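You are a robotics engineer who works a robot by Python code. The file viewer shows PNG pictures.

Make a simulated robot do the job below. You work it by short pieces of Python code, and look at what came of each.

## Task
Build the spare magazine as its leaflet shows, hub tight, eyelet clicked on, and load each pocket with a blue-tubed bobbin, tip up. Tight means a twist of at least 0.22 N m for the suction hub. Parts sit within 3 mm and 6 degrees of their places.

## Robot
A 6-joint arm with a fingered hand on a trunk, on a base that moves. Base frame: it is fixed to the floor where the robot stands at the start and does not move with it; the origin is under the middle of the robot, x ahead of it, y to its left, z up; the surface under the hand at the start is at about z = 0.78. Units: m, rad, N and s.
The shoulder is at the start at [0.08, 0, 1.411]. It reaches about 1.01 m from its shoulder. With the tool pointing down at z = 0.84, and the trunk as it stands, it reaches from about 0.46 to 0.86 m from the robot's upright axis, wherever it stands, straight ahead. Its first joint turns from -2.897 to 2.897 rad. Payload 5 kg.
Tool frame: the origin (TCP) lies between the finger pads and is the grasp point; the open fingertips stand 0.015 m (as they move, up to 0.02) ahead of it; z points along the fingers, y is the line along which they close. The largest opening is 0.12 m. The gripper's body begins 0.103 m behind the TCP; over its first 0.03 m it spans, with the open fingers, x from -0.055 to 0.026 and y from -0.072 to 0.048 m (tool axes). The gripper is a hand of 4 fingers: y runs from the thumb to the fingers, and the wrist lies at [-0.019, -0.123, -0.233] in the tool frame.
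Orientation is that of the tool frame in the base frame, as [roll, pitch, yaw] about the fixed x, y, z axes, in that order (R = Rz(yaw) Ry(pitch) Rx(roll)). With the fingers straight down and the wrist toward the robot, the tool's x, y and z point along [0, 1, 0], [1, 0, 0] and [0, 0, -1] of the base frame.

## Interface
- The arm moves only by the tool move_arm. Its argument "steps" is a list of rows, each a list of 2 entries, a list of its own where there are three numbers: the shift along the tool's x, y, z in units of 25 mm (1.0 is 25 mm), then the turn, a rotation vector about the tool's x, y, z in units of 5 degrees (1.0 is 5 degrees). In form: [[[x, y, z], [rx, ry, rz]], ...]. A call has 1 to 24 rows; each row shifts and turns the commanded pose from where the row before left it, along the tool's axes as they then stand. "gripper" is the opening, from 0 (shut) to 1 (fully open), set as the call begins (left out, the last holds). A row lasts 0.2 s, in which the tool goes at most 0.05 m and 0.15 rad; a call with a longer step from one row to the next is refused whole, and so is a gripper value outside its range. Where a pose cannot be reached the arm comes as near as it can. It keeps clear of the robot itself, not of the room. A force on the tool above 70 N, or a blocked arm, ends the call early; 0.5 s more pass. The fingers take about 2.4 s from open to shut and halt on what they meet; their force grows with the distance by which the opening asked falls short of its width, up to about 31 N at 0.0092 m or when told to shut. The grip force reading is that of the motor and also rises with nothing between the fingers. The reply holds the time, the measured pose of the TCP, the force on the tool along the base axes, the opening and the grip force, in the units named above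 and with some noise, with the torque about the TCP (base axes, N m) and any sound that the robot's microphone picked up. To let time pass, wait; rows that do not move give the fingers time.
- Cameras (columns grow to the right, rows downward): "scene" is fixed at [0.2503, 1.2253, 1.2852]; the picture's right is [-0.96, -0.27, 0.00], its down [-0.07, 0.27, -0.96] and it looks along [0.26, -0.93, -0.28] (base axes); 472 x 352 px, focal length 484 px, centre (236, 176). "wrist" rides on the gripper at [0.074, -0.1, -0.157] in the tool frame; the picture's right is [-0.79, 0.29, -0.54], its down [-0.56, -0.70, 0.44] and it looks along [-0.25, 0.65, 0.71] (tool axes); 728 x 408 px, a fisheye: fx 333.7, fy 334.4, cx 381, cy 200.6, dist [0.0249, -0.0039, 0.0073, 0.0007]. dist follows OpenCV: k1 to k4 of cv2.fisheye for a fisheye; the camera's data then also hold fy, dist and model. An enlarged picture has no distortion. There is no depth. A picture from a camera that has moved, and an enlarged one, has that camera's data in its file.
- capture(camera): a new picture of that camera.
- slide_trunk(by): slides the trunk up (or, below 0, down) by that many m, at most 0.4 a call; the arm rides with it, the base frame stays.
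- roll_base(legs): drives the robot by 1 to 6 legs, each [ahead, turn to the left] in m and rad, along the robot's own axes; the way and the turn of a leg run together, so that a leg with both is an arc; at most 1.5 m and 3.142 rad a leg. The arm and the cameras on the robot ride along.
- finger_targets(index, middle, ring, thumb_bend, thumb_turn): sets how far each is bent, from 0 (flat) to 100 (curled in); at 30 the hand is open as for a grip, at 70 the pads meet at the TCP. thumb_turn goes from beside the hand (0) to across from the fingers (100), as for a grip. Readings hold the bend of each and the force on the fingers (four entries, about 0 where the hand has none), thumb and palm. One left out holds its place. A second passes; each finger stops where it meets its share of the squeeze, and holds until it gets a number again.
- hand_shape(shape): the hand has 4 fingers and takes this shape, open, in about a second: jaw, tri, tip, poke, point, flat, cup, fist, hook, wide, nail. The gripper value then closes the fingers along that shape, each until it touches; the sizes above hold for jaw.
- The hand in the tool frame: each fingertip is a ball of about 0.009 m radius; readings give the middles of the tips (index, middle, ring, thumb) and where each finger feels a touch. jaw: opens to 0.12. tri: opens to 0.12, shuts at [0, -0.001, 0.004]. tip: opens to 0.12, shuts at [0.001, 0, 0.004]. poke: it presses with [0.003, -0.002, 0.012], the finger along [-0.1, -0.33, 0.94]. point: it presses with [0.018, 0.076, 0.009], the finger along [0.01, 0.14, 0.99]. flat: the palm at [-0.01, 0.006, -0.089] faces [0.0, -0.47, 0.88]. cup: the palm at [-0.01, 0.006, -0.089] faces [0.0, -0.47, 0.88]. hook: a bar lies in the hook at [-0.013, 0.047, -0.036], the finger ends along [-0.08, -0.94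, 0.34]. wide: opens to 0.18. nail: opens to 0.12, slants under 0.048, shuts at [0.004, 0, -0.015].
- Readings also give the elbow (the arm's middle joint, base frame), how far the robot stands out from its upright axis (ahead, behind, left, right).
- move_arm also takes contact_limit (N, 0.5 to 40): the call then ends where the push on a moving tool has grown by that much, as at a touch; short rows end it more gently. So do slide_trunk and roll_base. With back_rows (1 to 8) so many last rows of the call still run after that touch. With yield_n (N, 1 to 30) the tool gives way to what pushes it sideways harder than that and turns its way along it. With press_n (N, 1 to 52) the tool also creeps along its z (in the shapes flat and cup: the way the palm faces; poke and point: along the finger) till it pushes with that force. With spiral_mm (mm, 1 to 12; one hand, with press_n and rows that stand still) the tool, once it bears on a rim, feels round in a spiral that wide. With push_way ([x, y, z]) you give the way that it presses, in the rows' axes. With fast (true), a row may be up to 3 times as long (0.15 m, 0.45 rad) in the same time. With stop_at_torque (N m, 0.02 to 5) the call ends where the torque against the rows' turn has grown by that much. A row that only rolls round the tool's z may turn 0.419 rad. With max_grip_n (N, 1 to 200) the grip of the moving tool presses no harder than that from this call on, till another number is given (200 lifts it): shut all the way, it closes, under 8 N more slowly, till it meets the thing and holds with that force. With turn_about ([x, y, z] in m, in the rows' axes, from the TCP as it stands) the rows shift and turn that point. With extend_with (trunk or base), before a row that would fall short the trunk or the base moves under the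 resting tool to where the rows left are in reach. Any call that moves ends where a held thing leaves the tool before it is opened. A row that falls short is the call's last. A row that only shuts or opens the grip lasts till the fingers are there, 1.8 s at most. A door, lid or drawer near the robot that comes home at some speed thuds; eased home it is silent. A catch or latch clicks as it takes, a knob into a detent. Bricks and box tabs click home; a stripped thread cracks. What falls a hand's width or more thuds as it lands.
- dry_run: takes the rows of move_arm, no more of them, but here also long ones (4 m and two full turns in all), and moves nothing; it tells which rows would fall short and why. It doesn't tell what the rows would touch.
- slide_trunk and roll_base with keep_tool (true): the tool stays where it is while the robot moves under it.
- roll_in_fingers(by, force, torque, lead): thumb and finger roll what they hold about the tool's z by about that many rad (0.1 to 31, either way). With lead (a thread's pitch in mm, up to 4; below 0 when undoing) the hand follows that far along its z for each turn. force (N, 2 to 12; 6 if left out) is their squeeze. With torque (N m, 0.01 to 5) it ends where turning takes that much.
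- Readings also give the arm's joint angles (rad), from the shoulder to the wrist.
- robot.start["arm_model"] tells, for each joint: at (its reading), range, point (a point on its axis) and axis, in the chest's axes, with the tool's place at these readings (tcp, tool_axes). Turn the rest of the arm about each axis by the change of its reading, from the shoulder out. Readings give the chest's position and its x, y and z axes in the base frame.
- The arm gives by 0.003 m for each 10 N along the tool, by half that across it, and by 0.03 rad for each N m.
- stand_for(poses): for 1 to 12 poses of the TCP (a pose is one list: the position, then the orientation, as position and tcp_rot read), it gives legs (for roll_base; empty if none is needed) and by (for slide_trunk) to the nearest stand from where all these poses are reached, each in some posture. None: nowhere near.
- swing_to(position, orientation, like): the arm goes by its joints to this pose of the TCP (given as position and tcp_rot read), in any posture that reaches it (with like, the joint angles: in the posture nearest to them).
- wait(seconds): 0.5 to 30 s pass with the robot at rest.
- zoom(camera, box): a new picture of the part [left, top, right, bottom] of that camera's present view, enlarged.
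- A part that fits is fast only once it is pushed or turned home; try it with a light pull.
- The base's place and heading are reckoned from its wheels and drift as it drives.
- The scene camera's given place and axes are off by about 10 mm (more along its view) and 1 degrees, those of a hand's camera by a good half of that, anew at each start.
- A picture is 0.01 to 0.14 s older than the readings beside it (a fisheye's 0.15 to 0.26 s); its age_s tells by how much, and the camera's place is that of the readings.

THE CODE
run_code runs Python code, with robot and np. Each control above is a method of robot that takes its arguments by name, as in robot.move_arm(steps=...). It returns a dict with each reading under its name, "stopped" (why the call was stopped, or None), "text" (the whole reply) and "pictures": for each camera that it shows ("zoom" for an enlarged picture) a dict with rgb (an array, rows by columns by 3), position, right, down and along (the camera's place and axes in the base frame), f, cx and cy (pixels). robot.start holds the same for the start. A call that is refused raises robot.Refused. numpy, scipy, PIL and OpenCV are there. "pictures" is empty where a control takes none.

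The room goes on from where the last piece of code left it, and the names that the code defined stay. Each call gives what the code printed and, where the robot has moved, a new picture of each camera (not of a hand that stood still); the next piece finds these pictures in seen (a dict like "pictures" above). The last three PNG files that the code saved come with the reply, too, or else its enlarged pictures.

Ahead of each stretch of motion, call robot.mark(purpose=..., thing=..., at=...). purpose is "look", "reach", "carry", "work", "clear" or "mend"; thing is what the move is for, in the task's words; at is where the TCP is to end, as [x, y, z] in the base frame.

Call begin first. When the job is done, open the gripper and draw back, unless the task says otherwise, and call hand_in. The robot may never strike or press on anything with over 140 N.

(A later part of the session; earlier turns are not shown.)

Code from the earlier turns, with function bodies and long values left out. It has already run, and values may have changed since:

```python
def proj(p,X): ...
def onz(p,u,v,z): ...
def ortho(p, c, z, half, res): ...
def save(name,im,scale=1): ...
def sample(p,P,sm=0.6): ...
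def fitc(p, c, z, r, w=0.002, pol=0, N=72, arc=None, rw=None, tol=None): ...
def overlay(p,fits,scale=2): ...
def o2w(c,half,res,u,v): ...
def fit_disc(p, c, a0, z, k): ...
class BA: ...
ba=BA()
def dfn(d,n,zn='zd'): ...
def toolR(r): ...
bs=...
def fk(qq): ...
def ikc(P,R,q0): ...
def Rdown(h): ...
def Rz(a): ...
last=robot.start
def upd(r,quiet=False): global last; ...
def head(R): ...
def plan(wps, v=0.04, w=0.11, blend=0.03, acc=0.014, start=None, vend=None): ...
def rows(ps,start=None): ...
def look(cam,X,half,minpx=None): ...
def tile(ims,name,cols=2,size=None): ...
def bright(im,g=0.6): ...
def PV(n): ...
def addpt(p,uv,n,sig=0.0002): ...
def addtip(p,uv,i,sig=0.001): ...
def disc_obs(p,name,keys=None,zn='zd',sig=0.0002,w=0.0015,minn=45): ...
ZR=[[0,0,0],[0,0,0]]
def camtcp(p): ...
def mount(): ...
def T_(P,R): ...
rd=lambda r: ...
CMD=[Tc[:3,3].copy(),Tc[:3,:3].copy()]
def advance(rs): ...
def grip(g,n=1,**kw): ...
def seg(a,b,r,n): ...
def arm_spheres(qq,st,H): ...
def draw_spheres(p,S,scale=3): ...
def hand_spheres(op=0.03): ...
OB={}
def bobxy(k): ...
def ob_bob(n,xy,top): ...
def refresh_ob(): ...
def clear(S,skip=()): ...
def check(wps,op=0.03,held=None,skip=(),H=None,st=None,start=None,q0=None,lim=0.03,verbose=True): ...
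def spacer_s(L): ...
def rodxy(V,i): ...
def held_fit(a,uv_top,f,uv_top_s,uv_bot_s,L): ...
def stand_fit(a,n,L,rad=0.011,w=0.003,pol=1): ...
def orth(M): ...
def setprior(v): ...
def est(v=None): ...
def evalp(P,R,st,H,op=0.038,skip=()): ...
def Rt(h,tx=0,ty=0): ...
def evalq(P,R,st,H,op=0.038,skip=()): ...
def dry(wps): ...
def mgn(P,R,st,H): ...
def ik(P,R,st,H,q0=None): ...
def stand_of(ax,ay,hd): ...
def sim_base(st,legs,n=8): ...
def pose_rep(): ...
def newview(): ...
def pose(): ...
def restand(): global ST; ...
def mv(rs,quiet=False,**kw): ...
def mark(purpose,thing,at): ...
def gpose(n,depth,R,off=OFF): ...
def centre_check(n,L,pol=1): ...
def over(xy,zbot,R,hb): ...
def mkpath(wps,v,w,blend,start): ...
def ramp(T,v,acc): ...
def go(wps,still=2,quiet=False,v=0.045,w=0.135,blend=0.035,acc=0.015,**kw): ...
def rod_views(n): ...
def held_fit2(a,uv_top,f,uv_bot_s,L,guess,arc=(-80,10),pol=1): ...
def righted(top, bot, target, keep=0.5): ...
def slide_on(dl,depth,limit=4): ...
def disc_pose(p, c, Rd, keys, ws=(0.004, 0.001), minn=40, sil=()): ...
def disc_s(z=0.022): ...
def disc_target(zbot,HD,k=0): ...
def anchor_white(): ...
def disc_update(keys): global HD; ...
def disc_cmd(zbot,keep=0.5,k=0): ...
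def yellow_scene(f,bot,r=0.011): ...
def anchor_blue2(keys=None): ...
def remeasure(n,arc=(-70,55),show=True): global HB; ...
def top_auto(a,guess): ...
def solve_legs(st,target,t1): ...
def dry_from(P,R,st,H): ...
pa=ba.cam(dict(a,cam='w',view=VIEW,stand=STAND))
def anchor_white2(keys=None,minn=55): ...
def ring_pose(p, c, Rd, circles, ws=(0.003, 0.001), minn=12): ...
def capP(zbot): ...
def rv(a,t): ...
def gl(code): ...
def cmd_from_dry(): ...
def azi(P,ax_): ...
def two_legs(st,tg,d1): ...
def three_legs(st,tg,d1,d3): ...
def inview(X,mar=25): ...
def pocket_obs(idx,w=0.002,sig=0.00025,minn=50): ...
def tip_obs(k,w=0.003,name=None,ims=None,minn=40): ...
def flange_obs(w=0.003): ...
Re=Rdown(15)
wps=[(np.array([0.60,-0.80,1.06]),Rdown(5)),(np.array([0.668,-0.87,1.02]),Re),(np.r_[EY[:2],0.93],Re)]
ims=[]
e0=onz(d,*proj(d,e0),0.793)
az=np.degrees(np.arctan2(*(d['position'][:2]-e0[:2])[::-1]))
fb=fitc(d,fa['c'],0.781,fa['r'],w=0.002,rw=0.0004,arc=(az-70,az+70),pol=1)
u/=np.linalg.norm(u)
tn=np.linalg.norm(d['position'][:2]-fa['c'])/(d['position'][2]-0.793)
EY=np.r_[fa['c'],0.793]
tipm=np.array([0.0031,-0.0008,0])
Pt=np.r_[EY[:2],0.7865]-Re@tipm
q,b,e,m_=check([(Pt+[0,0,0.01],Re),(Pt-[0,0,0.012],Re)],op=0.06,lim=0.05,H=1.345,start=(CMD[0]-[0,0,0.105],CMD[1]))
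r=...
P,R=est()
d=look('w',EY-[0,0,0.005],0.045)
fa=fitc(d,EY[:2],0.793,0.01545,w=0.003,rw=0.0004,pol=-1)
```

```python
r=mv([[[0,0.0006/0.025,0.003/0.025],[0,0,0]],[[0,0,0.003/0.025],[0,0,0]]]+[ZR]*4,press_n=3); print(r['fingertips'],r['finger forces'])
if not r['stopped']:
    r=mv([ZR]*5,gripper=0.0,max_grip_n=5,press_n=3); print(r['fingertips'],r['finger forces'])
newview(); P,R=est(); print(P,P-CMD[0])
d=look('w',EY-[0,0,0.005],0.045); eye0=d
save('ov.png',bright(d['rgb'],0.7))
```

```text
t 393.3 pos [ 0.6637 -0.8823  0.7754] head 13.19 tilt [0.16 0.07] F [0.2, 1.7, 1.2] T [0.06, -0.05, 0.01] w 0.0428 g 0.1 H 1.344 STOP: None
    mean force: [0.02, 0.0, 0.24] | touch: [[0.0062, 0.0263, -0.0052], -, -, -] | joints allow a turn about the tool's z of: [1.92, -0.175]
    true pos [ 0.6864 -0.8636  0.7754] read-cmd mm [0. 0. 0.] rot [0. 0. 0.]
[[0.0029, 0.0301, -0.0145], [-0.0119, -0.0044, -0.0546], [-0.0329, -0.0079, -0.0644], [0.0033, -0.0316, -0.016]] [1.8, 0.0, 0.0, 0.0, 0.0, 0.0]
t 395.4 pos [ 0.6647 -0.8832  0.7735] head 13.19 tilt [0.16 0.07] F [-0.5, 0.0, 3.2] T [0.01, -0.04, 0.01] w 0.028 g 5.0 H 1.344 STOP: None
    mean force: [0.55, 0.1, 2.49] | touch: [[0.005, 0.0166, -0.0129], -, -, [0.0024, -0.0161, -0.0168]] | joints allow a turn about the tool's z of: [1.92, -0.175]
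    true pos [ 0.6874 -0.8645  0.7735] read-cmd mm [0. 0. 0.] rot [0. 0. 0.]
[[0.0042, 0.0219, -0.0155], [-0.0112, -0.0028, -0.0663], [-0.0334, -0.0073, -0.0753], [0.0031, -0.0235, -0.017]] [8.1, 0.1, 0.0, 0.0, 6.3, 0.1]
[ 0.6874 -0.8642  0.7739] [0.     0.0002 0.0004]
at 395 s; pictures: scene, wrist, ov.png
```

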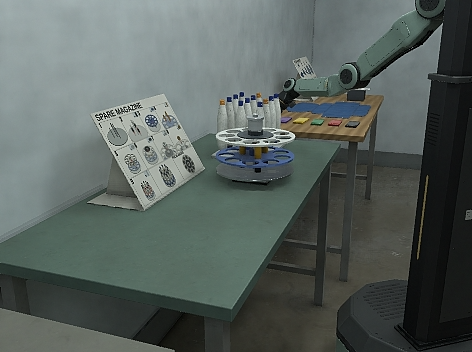

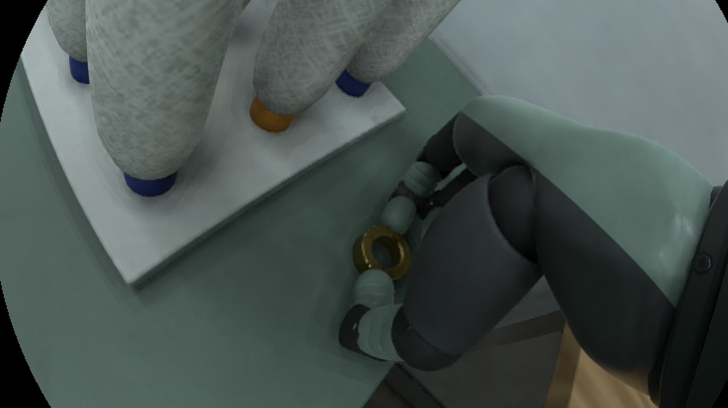

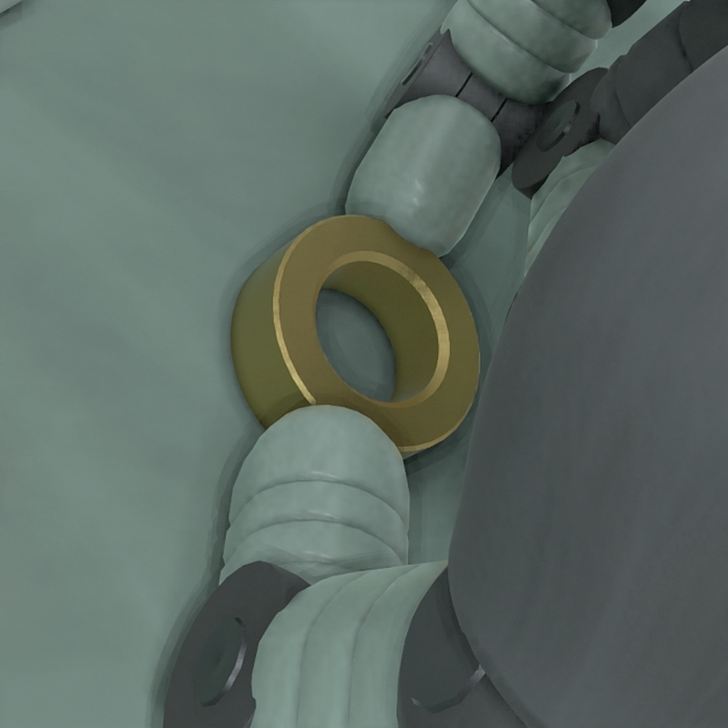

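```python
ECC=[(0,0.0155,(70,290),-1),(0,0.0106,(100,260),0),(-0.012,0.016,(-65,65),1),(-0.0006,0.016,(-60,60),0)]
c1,R1_,fs1=ring_pose(eye0,np.r_[fa['c'],0.793],np.eye(3),ECC,ws=(0.002,0.0007)); HE=(R.T@(c1-P),R.T@R1_); print(HE[0]*1000)
o0=bright(overlay(eye0,fs1,1),0.7)
mark('carry','eyelet',np.r_[ba.v['flange'][:2],0.983])
r=mv([[[0,0,-0.32],[0,0,0]]]*3); print(r['fingertips'],r['finger forces'])
if not r['stopped'] and r['gripper_width']>0.024:
    H0=r['chest position'][2]; r=upd(robot.slide_trunk(by=0.212)); CMD[0]=CMD[0]+[0,0,0.212]; print(pose()[0]-CMD[0])
newview(); P,R=est(); d=look('w',P+R@HE[0],0.045)
c1,R1_,fs1=ring_pose(d,P+R@HE[0],R@HE[1],ECC,ws=(0.002,0.0007)); print((R.T@(c1-P))*1000)
tile([o0,bright(overlay(d,fs1,1),0.7)],'ov.png')
```

```text
ring centre [ 0.6868 -0.8619  0.792 ] axis tilt deg (x,y) [-0.07  0.54] [(np.float64(16.03), 47), (np.float64(10.66), 65), (np.float64(16.49), 45), (np.float64(16.24), 42)] rms 0.192
[  2.4962   0.0271 -18.0789]
t 396.5 pos [ 0.6628 -0.8812  0.7965] head 13.19 tilt [0.15 0.13] F [-0.2, -0.8, 0.8] T [0.0, 0.01, 0.01] w 0.0271 g 4.6 H 1.3439 STOP: None
    touch: [[0.0057, 0.016, -0.015], -, -, [0.0019, -0.0165, -0.0171]] | joints allow a turn about the tool's z of: [2.094, -0.175]
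    true pos [ 0.6855 -0.8625  0.7965] read-cmd mm [-2.  2. -1.] rot [-0.01  0.06  0.  ]
[[0.0033, 0.023, -0.0151], [-0.0112, -0.0028, -0.0663], [-0.0332, -0.006, -0.0757], [0.0031, -0.0235, -0.017]] [5.0, 0.0, 0.0, 0.1, 5.0, 0.0]
t 399.7 pos [ 0.6627 -0.883   1.0078] head 13.19 tilt [0.15 0.13] F [-0.8, 0.7, -0.2] T [-0.03, 0.01, 0.03] w 0.0269 g 5.0 H 1.5565 STOP: None
    touch: [[0.0046, 0.016, -0.0152], -, -, [0.0033, -0.0155, -0.0156]]
[-0.002   0.0002 -0.0017]
ring centre [ 0.6856 -0.8622  1.0255] axis tilt deg (x,y) [ 1.6  -2.57] [(np.float64(15.14), 41), (np.float64(10.43), 61), (np.float64(15.76), 42), (np.float64(15.11), 44)] rms 0.238
[  2.627   -0.1521 -17.2856]
at 400 s; pictures: scene, wrist, ov.png
```

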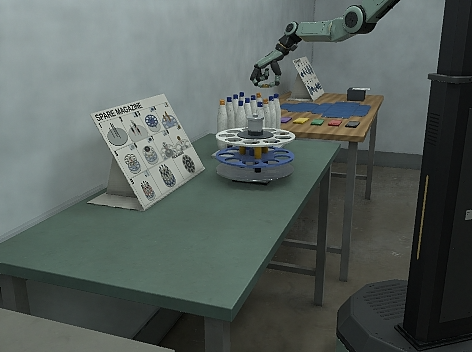

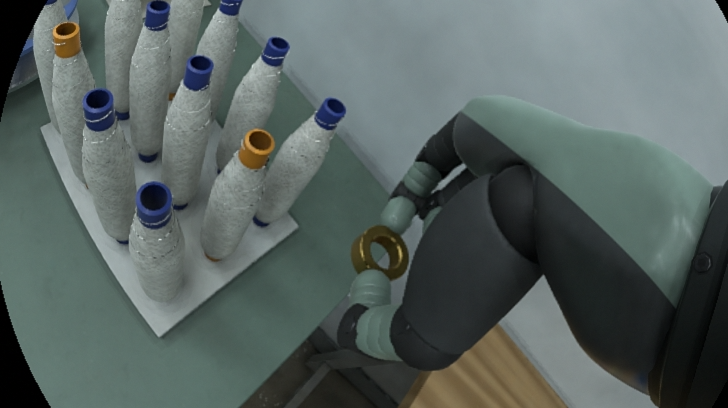

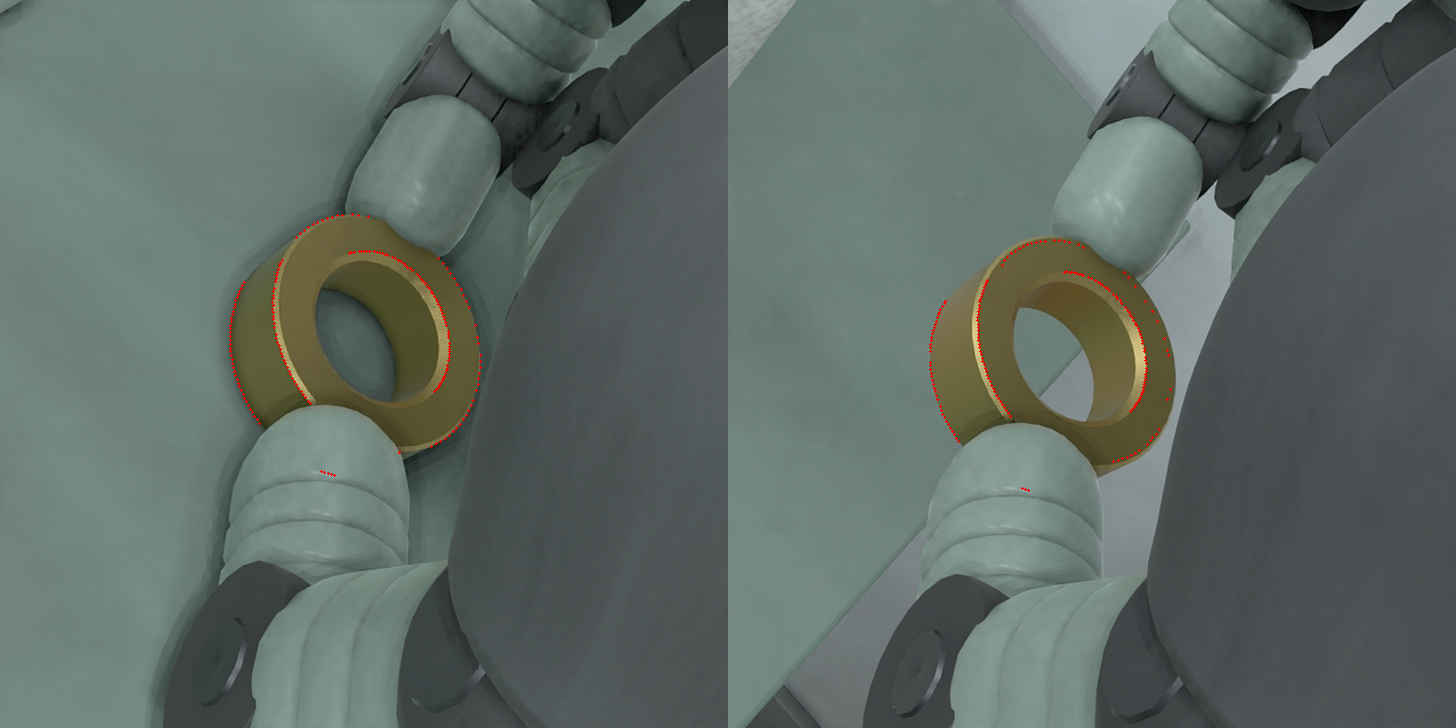

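```python
HE=(R.T@(c1-P),R.T@R1_)
print({k:tip_obs(k,w=0.004) for k in('32','31','30','22','21','20','12','11')}); ba.solve(6)
print({k:ba.v['bob'+k].round(4) for k in bs if 'bob'+k in ba.v})
for k in bs: ob_bob('bob'+k,bobxy(k),1.003)
FL=ba.v['flange'].copy(); print(FL)
Pt=np.r_[FL[:2],FL[2]+0.0086+0.012+0.005]-Re@HE[0]
wps=[(np.array([0.675,-0.83,1.04]),None),(np.array([0.605,-0.40,1.04]),None),(Pt+[0,-0.004,0.02],None),(Pt,None)]
q,b,e,m_=check(wps,op=0.03,lim=0.04)
r=go(wps,v=0.04,blend=0.025); print(r['fingertips'])
newview(); print(pocket_obs(range(9))); ba.solve(6); P,R=est(); print(P,P-CMD[0])
d=look('w',P+R@HE[0]-[0,0,0.012],0.04)
c1,R1_,fs1=ring_pose(d,P+R@HE[0],R@HE[1],ECC,ws=(0.002,0.0007)); print((R.T@(c1-P))*1000)
s=look('s',np.r_[FL[:2],1.0],0.03,minpx=14); save('b.png',bright(s['rgb'],0.7),2)
save('ov.png',bright(overlay(d,fs1,1),0.7))
```

```text
{'32': array([ 0.6177, -0.7567]), '31': array([ 0.692 , -0.7626]), '30': array([ 0.7667, -0.7685]), '22': array([ 0.6236, -0.6823]), '21': array([ 0.6979, -0.6883]), '20': array([ 0.7724, -0.6941]), '12': array([ 0.6295, -0.6083]), '11': None}
chi2 306.8 nobs 475 worst [('index_w', 183.6), ('mid_w', 178.5), ('index_s', 150.2), ('thumb_s', 138.9), ('thumb_w', 130.5), ('blue2p2wv32', 5.1)]
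{'00': array([ 0.7845, -0.5458,  1.002 ]), '10': array([ 0.7781, -0.6205,  1.0019]), '20': array([ 0.7716, -0.6943,  1.002 ]), '30': array([ 0.7656, -0.7686,  1.0019]), '01': array([ 0.7098, -0.5393,  1.002 ]), '11': array([ 0.7036, -0.6137,  1.0021]), '21': array([ 0.6972, -0.6883,  1.0021]), '31': array([ 0.6911, -0.7627,  1.0021]), '02': array([ 0.6351, -0.5328,  1.0022]), '12': array([ 0.6288, -0.6079,  1.002 ]), '22': array([ 0.6229, -0.6821,  1.002 ]), '32': array([ 0.6168, -0.7567,  1.002 ])}
[ 0.6003 -0.3016  0.9901]
ik err 0.0001 margin 0.59 q_end [-1.38  0.22  0.    1.65 -0.07 -1.23  0.12] {'hub2': -8, 'bob31': 20, 'bob02': 21, 'post': 21, 'bob21': 22, 'bob22': 23, 'bob12': 23, 'bob32': 25, 'bob11': 31, 'whitedisc': 34, 'cap2': 36}
t 403.7 pos [ 0.5906 -0.3221  0.9946] head 13.19 tilt [0.03 0.1 ] F [-0.1, -0.5, 0.2] T [0.0, 0.0, -0.01] w 0.0268 g 4.9 H 1.5566 STOP: None
    mean force: [-0.22, 0.51, -0.35] | touch: [[0.0045, 0.0156, -0.015], -, -, [0.0027, -0.016, -0.0164]] | joints allow a turn about the tool's z of: [2.269, -2.269]
    true pos [ 0.5971 -0.3057  0.9946] read-cmd mm [-3.9 -1.6 -3.8] rot [-0.13  0.03 -0.05]
[[0.0038, 0.0223, -0.0152], [-0.0112, -0.0028, -0.0663], [-0.0332, -0.006, -0.0757], [0.0029, -0.0238, -0.0161]]
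[]
chi2 306.8 nobs 475 worst [('index_w', 183.6), ('mid_w', 178.5), ('index_s', 150.2), ('thumb_s', 138.9), ('thumb_w', 130.5), ('blue2p2wv32', 5.1)]
[ 0.5977 -0.3056  0.9949] [-0.0033 -0.0015 -0.0036]
ring centre [ 0.5962 -0.3032  1.0133] axis tilt deg (x,y) [ 2.17 -3.1 ] [(np.float64(15.42), 35), (np.float64(10.64), 66), (np.float64(16.21), 42), (np.float64(15.48), 41)] rms 0.189
[  2.7385  -0.8637 -18.4104]
at 404 s; pictures: scene, wrist, b.png, ov.png
```

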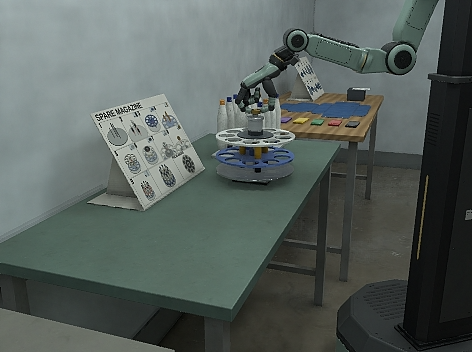

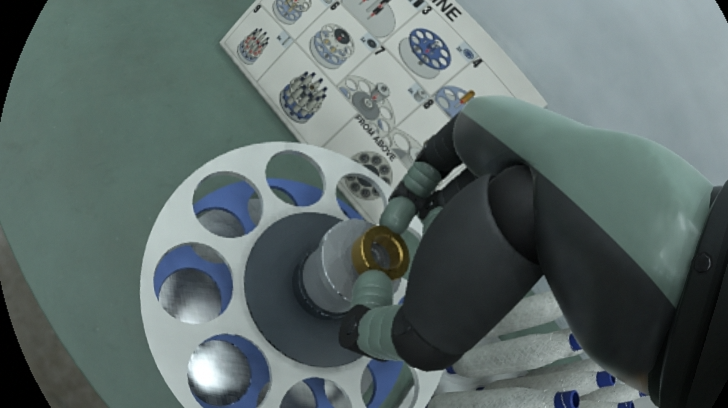

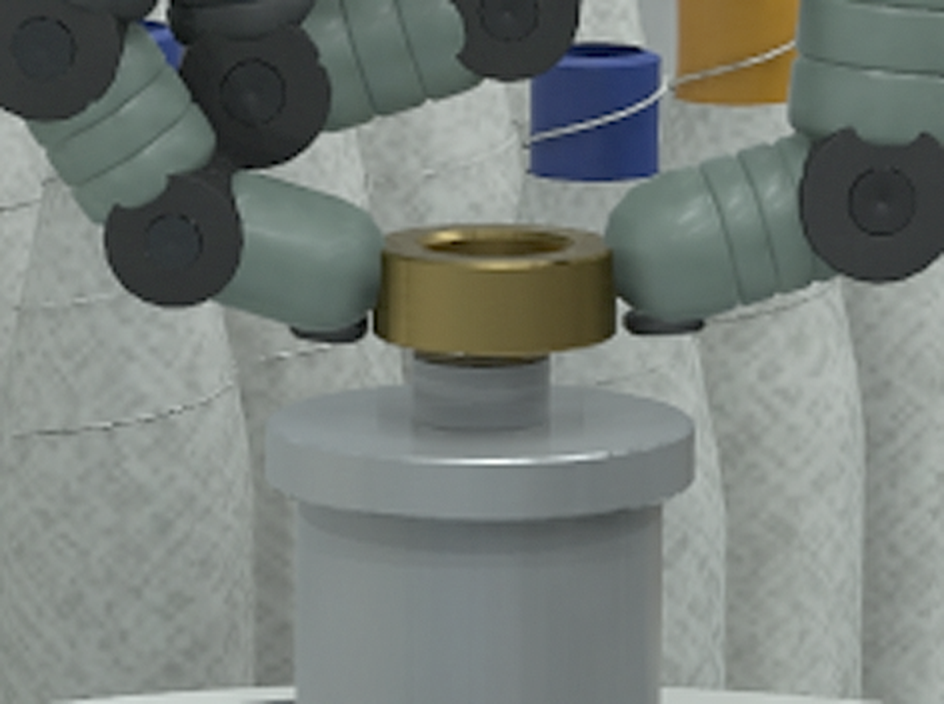

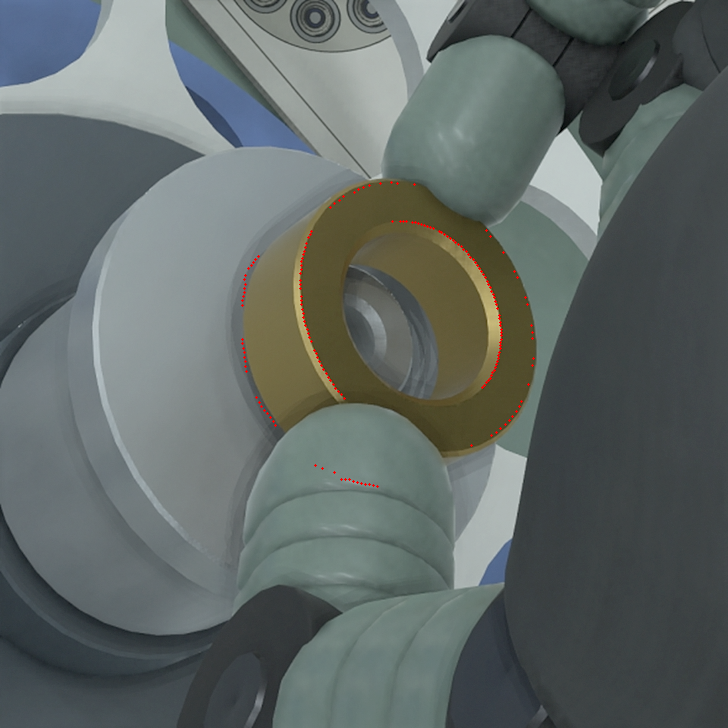

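```python
newview(); print(pocket_obs(range(9),w=0.004,minn=45)); ba.solve(6); P,R=est(); print(P,P-CMD[0],pose()[0])
d=look('w',P+R@HE[0]-[0,0,0.022],0.045)
c1,R1_,fs1=ring_pose(d,P+R@HE[0],R@HE[1],ECC,ws=(0.002,0.0007)); print((R.T@(c1-P))*1000)
az=np.degrees(np.arctan2(*(d['position'][:2]-FL[:2])[::-1]))
ff=fitc(d,FL[:2],FL[2],0.0279,w=0.003,rw=0.0002,arc=(az-130,az-60)); 
fg=fitc(d,FL[:2],FL[2]-0.0073,0.028,w=0.003,rw=0.0002,arc=(az-55,az+55))
ch,Rh_,fs2=ring_pose(d,FL,np.eye(3),[(0,0.0279,(-135,-60),0),(-0.0415,0.0239,(-70,60),0),(-0.0073,0.028,(-50,50),0),(-0.0003,0.0276,(-50,50),0)])
print(ff['c'],ff['r'],fg['c'],fg['r'])
save('ov.png',bright(overlay(d,fs1+fs2,1),0.7))
print('scene: eyelet bottom',onz(s,495/2,336/2,1.001),'nub',onz(s,481/2,418/2,0.990))
```

```text
[1, 2, 3, 4]
chi2 312.2 nobs 479 worst [('index_w', 183.6), ('mid_w', 178.6), ('index_s', 150.2), ('thumb_s', 138.9), ('thumb_w', 130.5), ('blue2p2wv32', 5.1)]
[ 0.6002 -0.3058  0.9954] [-0.0009 -0.0017 -0.0031] [ 0.5984 -0.3057  0.9946]
ring centre [ 0.5988 -0.3034  1.0137] axis tilt deg (x,y) [ 2.18 -3.11] [(np.float64(15.43), 43), (np.float64(10.68), 65), (np.float64(16.25), 46), (np.float64(15.52), 44)] rms 0.198
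[  2.6753  -0.7589 -18.3336]
ring centre [ 0.6002 -0.3014  0.9898] axis tilt deg (x,y) [-0.42  0.23] [(np.float64(27.89), 51), (np.float64(24.06), 71), (np.float64(28.13), 57), (np.float64(28.04), 52)] rms 0.15
[ 0.5999 -0.3016] 0.02804978788617607 [ 0.6002 -0.3015] 0.027913112092817032
scene: eyelet bottom [ 0.5976 -0.3029  1.001 ] nub [ 0.5996 -0.3036  0.99  ]
at 404 s; pictures: ov.png
```

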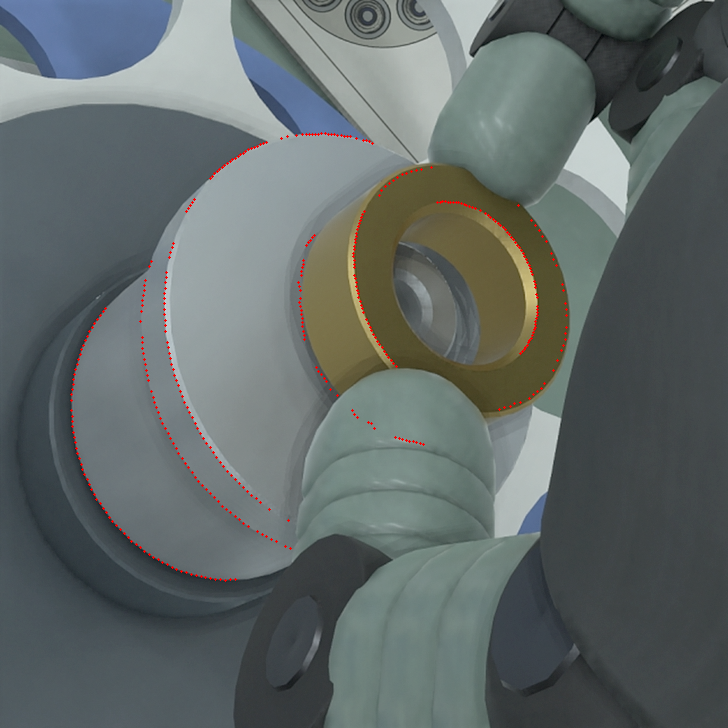

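```python
HE=(R.T@(c1-P),R.T@R1_)
bot=c1-0.012*R1_[:,2]; dl=np.r_[ch[:2]-bot[:2],0]*1.05; print(dl)
P0=CMD[0].copy()
r=go([(P0+dl,None)],v=0.003)
newview(); print(pocket_obs(range(9),w=0.003,minn=45)); ba.solve(6); P,R=est(); print(P,P-CMD[0],pose()[0])
d=look('w',P+R@HE[0]-[0,0,0.022],0.045)
c1,R1_,fs1=ring_pose(d,P+R@HE[0],R@HE[1],ECC,ws=(0.002,0.0007)); print((R.T@(c1-P))*1000)
FCC=[(0,0.0279,(-135,-60),0),(-0.0415,0.0239,(-70,60),0),(-0.0073,0.028,(-50,50),0),(-0.0003,0.0276,(-50,50),0)]
ch,Rh_,fs2=ring_pose(d,FL,np.eye(3),FCC)
bot=c1-0.012*R1_[:,2]; off=bot[:2]-ch[:2]; print('off',off*1000)
if np.linalg.norm(off)<0.0011:
    r=go([(CMD[0]+[-off[0]*0.7,-off[1]*0.7,-0.014],None)],v=0.002,contact_limit=3.5); print(r['fingertips'])
s=look('s',np.r_[FL[:2],1.0],0.03,minpx=14); save('b.png',bright(s['rgb'],0.7),2)
```

```text
[0.0019 0.0014 0.    ]
t 404.4 pos [ 0.594  -0.3199  0.9944] head 13.19 tilt [0.15 0.13] F [0.7, 0.0, -0.5] T [0.02, 0.03, 0.0] w 0.0268 g 4.7 H 1.5566 STOP: None
    mean force: [-0.09, -0.37, -1.03] | touch: [[0.0049, 0.0155, -0.015], -, -, [0.0019, -0.0154, -0.0157]] | joints allow a turn about the tool's z of: [2.269, -2.094]
    true pos [ 0.6017 -0.3034  0.9944] read-cmd mm [-1.3 -0.7 -4. ] rot [-0.01  0.06 -0.17]
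[0, 1, 2, 3, 4]
chi2 314.4 nobs 484 worst [('index_w', 182.8), ('mid_w', 177.8), ('index_s', 147.5), ('thumb_s', 136.0), ('thumb_w', 131.6), ('blue2p2wv32', 5.1)]
[ 0.6021 -0.304   0.9953] [-0.0009 -0.0013 -0.0032] [ 0.6018 -0.3037  0.9944]
ring centre [ 0.6008 -0.3016  1.0137] axis tilt deg (x,y) [ 2.59 -2.67] [(np.float64(15.35), 44), (np.float64(10.58), 61), (np.float64(16.14), 44), (np.float64(15.42), 44)] rms 0.195
[  2.7116  -0.7359 -18.4123]
ring centre [ 0.6005 -0.3016  0.9899] axis tilt deg (x,y) [0.07 0.19] [(np.float64(28.16), 55), (np.float64(24.05), 72), (np.float64(28.16), 55), (np.float64(28.09), 55)] rms 0.157
off [-0.2085  0.4945]
t 406.8 pos [ 0.5931 -0.3186  0.9842] head 13.19 tilt [0.15 0.13] F [-0.2, -0.3, 0.5] T [0.0, -0.02, -0.01] w 0.0268 g 4.9 H 1.5565 STOP: stopped in row 10: the force on the tool changed by as much as was asked; the commanded pose now lies on the row's line, as far along as the tool got
    mean force: [-0.68, 0.51, 2.96] | touch: [[0.0051, 0.0153, -0.0154], -, -, [0.0021, -0.0165, -0.0159]] | joints allow a turn about the tool's z of: [2.269, -2.094] | heard: snap | stopped in row 10: the force on the tool changed by as much as was asked; the commanded pose now lies on the row's line, as far along as the tool got
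    true pos [ 0.6009 -0.3024  0.9842] read-cmd mm [0. 0. 0.] rot [0. 0. 0.]
STOPPED stopped in row 10: the force on the tool changed by as much as was asked; the commanded pose now lies on the row's line, as far along as the tool got
[[0.0038, 0.0223, -0.0152], [-0.0112, -0.0028, -0.0663], [-0.0332, -0.006, -0.0757], [0.0029, -0.0238, -0.0161]]
at 407 s; pictures: scene, wrist, b.png
```

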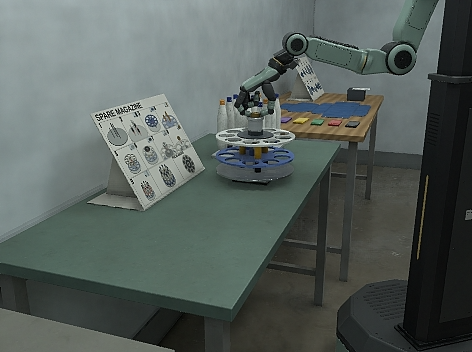

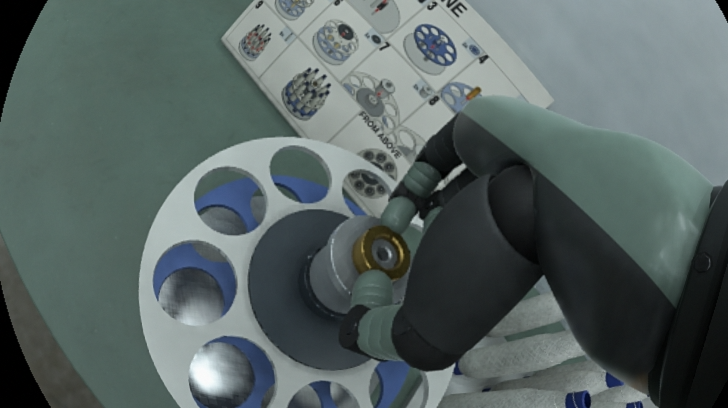

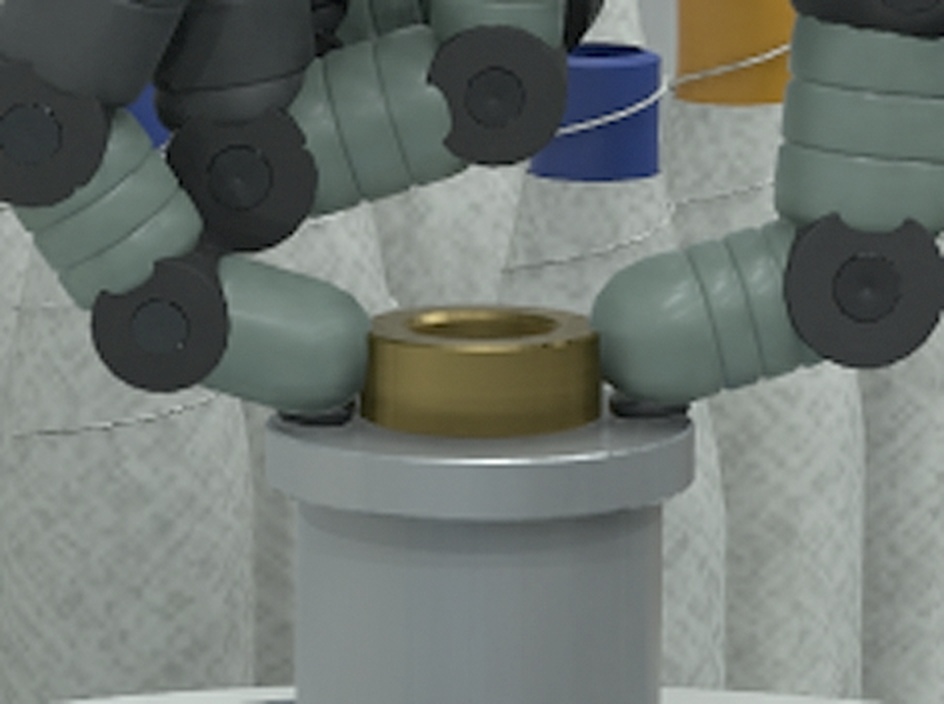

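```python
def eye_meas():
    newview(); pocket_obs(range(9),w=0.003,minn=45); ba.solve(6); P,R=est()
    d=look('w',FL+[0,0,0.003],0.045)
    c1,R1_,fs1=ring_pose(d,FL+[0,0,0.0125],np.eye(3),ECC,ws=(0.002,0.0007)); ch,Rh_,fs2=ring_pose(d,FL,np.eye(3),FCC); print('eyelet top over flange',(c1-ch)*1000)
    return bright(overlay(d,fs1+fs2,1),0.7)
o0=eye_meas(); sA=s
mark('work','eyelet',CMD[0]+[0,0,0.002])
r=mv([[[0,0,-0.0006/0.025],[0,0,0]]]*6+[ZR]*2,contact_limit=3); print(r['fingertips'])
o1=eye_meas(); s=look('s',np.r_[FL[:2],1.0],0.03,minpx=14); save('b.png',bright(s['rgb'],0.7),2)
tile([o0,o1],'ov.png')
```

```text
chi2 316.1 nobs 488 worst [('index_w', 182.8), ('mid_w', 177.8), ('index_s', 147.5), ('thumb_s', 136.0), ('thumb_w', 131.6), ('blue2p2wv32', 5.1)]
ring centre [ 0.5998 -0.3016  1.0037] axis tilt deg (x,y) [ 2.47 -2.45] [(np.float64(15.94), 36), (np.float64(10.35), 56), (np.float64(16.48), 39), (np.float64(14.87), 44)] rms 0.288
ring centre [ 0.6004 -0.3014  0.9895] axis tilt deg (x,y) [-0.19  0.35] [(np.float64(27.33), 46), (np.float64(24.13), 69), (np.float64(28.11), 54), (np.float64(27.77), 54)] rms 0.153
eyelet top over flange [-0.6137 -0.2287 14.2181]
t 408.2 pos [ 0.594  -0.3189  0.9854] head 13.36 tilt [0.26 0.15] F [-1.3, -0.8, -0.7] T [0.0, 0.01, 0.03] w 0.026 g 4.8 H 1.5566 STOP: stopped in row 4: the force on the tool changed by as much as was asked; the commanded pose now lies on the row's line, as far along as the tool got
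    touch: [[0.0051, 0.0152, -0.0144], -, -, [0.0025, -0.0157, -0.016]] | joints allow a turn about the tool's z of: [2.269, -2.094] | stopped in row 4: the force on the tool changed by as much as was asked; the commanded pose now lies on the row's line, as far along as the tool got
    true pos [ 0.6019 -0.303   0.9854] read-cmd mm [0. 0. 0.] rot [0. 0. 0.]
[[0.0038, 0.0223, -0.0152], [-0.0112, -0.0028, -0.0663], [-0.0332, -0.006, -0.0757], [0.0029, -0.0238, -0.0161]]
chi2 320.1 nobs 493 worst [('index_w', 182.8), ('mid_w', 177.8), ('index_s', 147.5), ('thumb_s', 136.0), ('thumb_w', 131.6), ('blue2p2wv32', 5.1)]
ring centre [ 0.5993 -0.3017  1.0046] axis tilt deg (x,y) [ 2.67 -3.07] [(np.float64(15.97), 39), (np.float64(10.36), 61), (np.float64(16.22), 43), (np.float64(14.99), 44)] rms 0.233
ring centre [ 0.6003 -0.3015  0.9898] axis tilt deg (x,y) [-0.14  0.27] [(np.float64(27.28), 48), (np.float64(24.11), 72), (np.float64(28.15), 57), (np.float64(27.95), 51)] rms 0.158
eyelet top over flange [-1.0854 -0.1198 14.7633]
at 408 s; pictures: scene, wrist, b.png, ov.png
```

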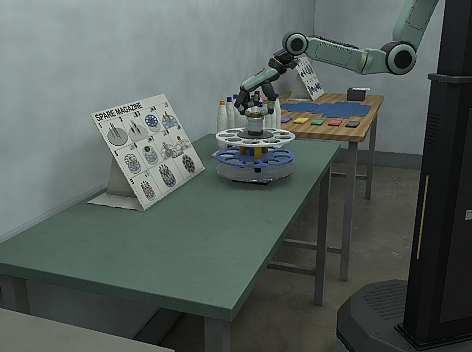

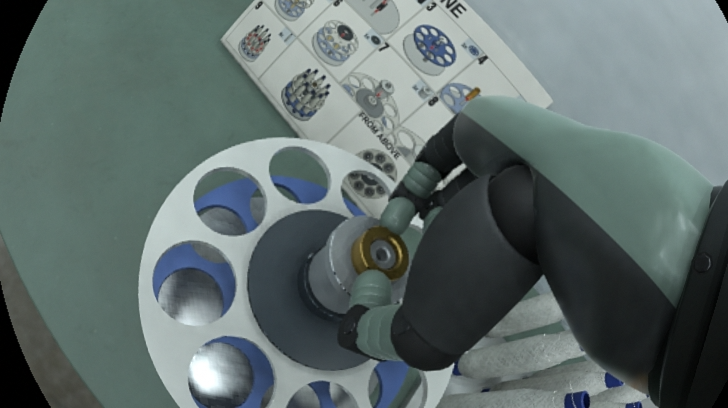

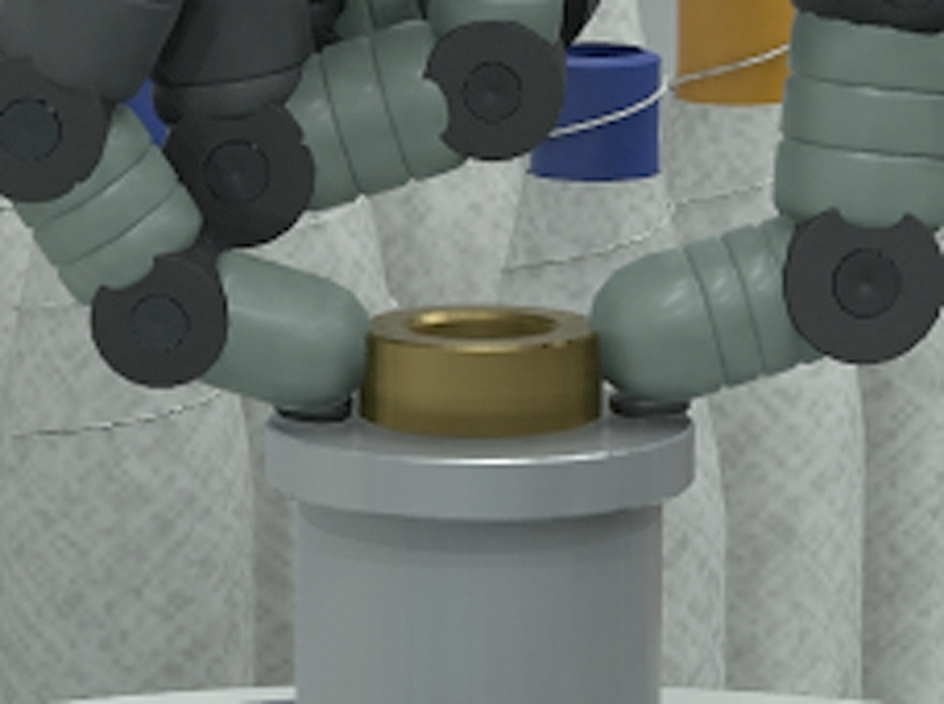

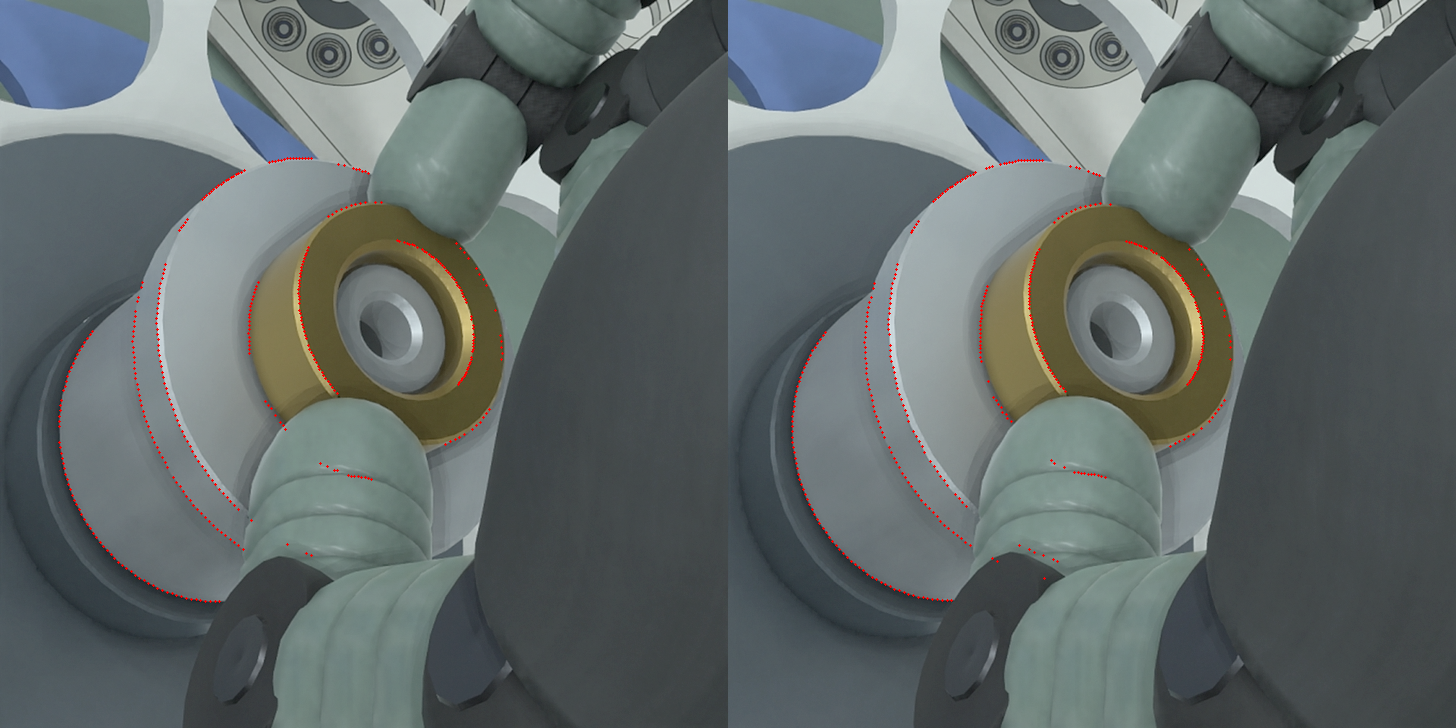

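```python
OB['hub2']=[(*FL[:2],0.948,0.99,0.028),(*FL[:2],0.99,1.003,0.016)]
P0=CMD[0].copy(); Rb=Rdown(8)
Pu=np.array([0.61,-0.37,1.06])
mark('clear','eyelet',Pu)
r=mv([ZR]*2,gripper=0.37,quiet=True); print(r['gripper_width'],r['contact_force'],r['finger forces'])
r=go([(P0+[0,0,0.045],None),(Pu,Rb)],v=0.03,blend=0.02,gripper=0.37)
s=look('s',np.r_[FL[:2],1.0],0.03,minpx=14); save('b.png',bright(s['rgb'],0.7),2)
if np.linalg.norm(r['contact_force'])<3: r=upd(robot.hand_shape(shape='tri')); print(r['fingertips'])
```

```text
0.0433 [-0.1, 0.2, 0.3] [0.0, 0.0, 0.0, 0.0, 0.0, 0.0]
t 411.5 pos [ 0.6    -0.3853  1.0597] head 6.60 tilt [ 0.12 -0.02] F [0.7, -0.1, 0.5] T [0.01, -0.01, 0.03] w 0.0433 g 0.0 H 1.5566 STOP: None
    mean force: [-0.39, -0.2, -0.23] | joints allow a turn about the tool's z of: [1.571, -2.094]
    true pos [ 0.6095 -0.3694  1.0597] read-cmd mm [-0.5  0.6 -0.3] rot [ 0.12 -0.02  0.01]
t 412.4 pos [ 0.6    -0.3851  1.0598] head 6.72 tilt [ 0.12 -0.08] F [-0.6, 0.6, -0.1] T [-0.04, 0.0, 0.0] w 0.1106 g 0.0 H 1.5566 STOP: None
[[0.0107, 0.066, 0.0049], [-0.0122, 0.0618, 0.005], [-0.0333, -0.0079, -0.0658], [0.0011, -0.0673, 0.0034]]
at 413 s; pictures: scene, wrist, b.png
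```

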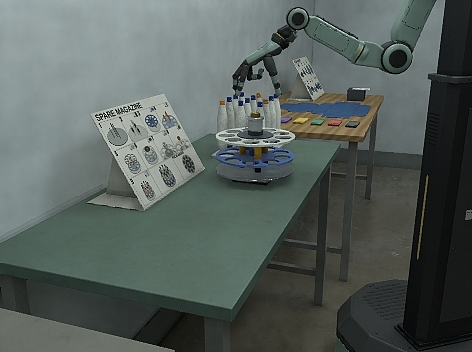

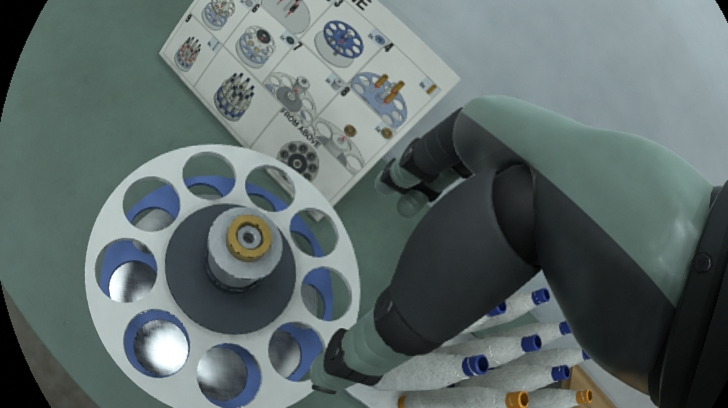

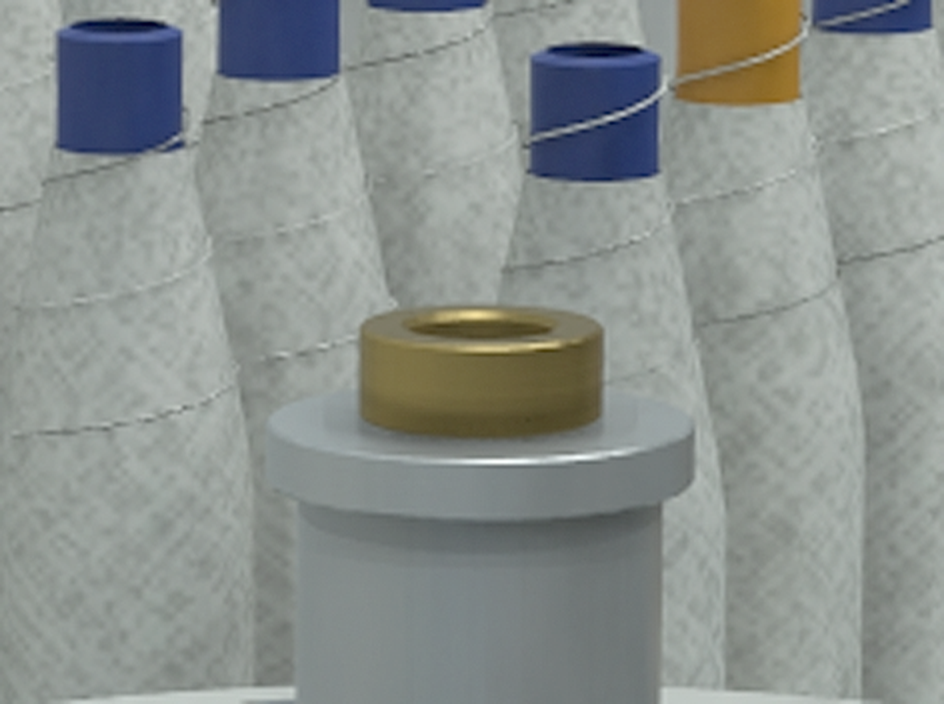

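```python
newview(); print(pocket_obs(range(9),w=0.003,minn=45),flange_obs()); ba.solve(6); print(ba.v['white3'],ba.v['st3'],est()[0]-CMD[0])
def pock(i): return dfn('white3','p%d'%i,'zd3')(ba.v)[0]
GO=np.array([-0.0005,0.0005,0.])   # the tube's axis in the tool
ZG=0.9950
def tipP(k,R): return np.r_[bobxy(k),ZG]-R@GO
k='02'; Pt=tipP(k,Rb)
wps=[(Pt+[-0.003,0.02,0.055],Rb),(Pt+[0,0,0.03],Rb),(Pt,Rb)]
check(wps,op=0.042,lim=0.03)
mark('reach','blue-tubed bobbin',Pt)
r=go(wps,v=0.03,acc=0.01,blend=0.02,gripper=0.36); print(r['fingertips'])
newview(); P,R=est(); print(P-CMD[0])
def tip_fit(c_,w=0.004,show=True):
    d=look('w',c_,0.022,minpx=20); f=fitc(d,c_[:2],c_[2],0.00966,w=w,rw=0.0003); return d,f
d,f=tip_fit(ba.v['bob'+k],0.005); print(f['c'],f['r'],f['n'],'in tool',(R.T@(np.r_[f['c'],f['z']]-P)*1000).round(1))
d2=look('w',np.r_[f['c'],0.90],0.085); pre=(d2,f['c'].copy())
tile([bright(overlay(d,[f],1),0.7),bright(d2['rgb'],0.8)],'ov.png')
```

```text
[0, 1, 2, 3, 4, 5, 6, 7, 8] [ 0.5991 -0.3007]
chi2 322.8 nobs 503 worst [('index_w', 184.2), ('mid_w', 179.0), ('index_s', 151.2), ('thumb_s', 140.0), ('thumb_w', 129.5), ('blue2p2wv32', 5.2)]
[ 0.5994 -0.3022 -0.0884] [0.0003 0.001  0.0244] [-0.0004 -0.0006  0.0008]
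ik err 0.0001 margin 0.58 q_end [-0.91  0.21  0.    1.65  0.15 -1.23 -0.24] {'bob02': 7, 'bob01': 15}
t 421.3 pos [ 0.6185 -0.5502  0.9963] head 6.71 tilt [ 0.24 -0.06] F [0.0, 0.2, 0.3] T [0.03, 0.0, 0.02] w 0.0435 g 0.0 H 1.5566 STOP: None
    mean force: [0.14, 0.08, 0.54] | joints allow a turn about the tool's z of: [2.618, -2.094]
    true pos [ 0.632  -0.534   0.9963] read-cmd mm [-2.5 -1.5  1.3] rot [ 0.24 -0.06  0.11]
[[0.0104, 0.0311, 0.0046], [-0.0108, 0.0303, 0.0041], [-0.0333, -0.0079, -0.0658], [-0.0002, -0.0321, 0.0037]]
[-0.0022 -0.0009  0.0016]
[ 0.6357 -0.5323] 0.009679547801654084 48 in tool [ 0.7  3.4 -5.6]
at 421 s; pictures: scene, wrist, ov.png
```

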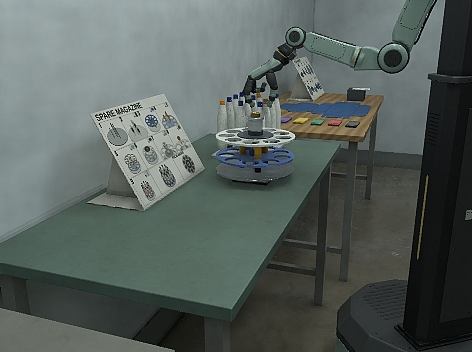

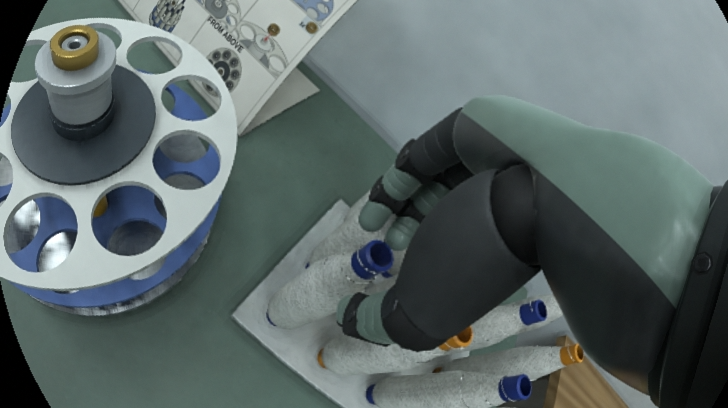

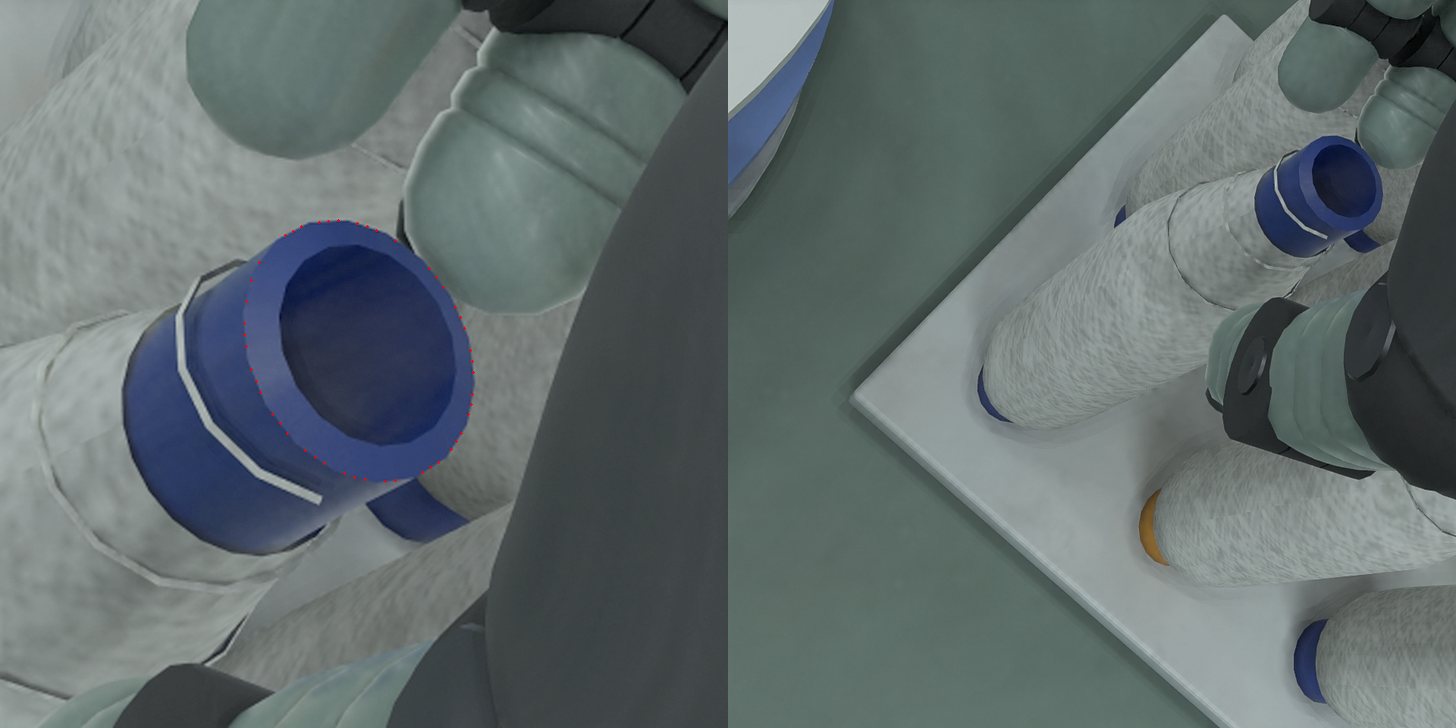

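```python
b02=ba.v['bob02'][:2]
pa_=ba.cam(pa) if 'raw' in pa else pa
out=[]
dfoot=look('w',np.r_[f['c'],0.80],0.028,minpx=20)
for p_,c_,arc in ((pa_,b02,(-85,85)),(dfoot,f['c'],(-50,50))):
    az=np.degrees(np.arctan2(*(p_['position'][:2]-c_)[::-1]))
    ff=fitc(p_,c_,0.792,0.013,w=0.004,rw=0.001,arc=(az+arc[0],az+arc[1]),pol=1)
    u=(p_['position'][:2]-c_); dist=np.linalg.norm(u); u/=dist; tn=dist/(p_['position'][2]-0.792)
    print(ff['r'],ff['n'],'along',(ff['c']-c_)@u*1000,'across',np.cross(np.r_[u,0],np.r_[ff['c']-c_,0])[2]*1000,'tan',tn)
    out.append(bright(overlay(p_,[ff],1),0.7))
tile(out,'ov.png')
```

```text
0.012660057663157826 63 along 0.024914467105920948 across -0.5633647520712608 tan 1.0106623776890435
0.012686348282200768 63 along -0.37407712214077926 across -0.11988765488530206 tan 0.3410248778411955
at 421 s; pictures: ov.png
```

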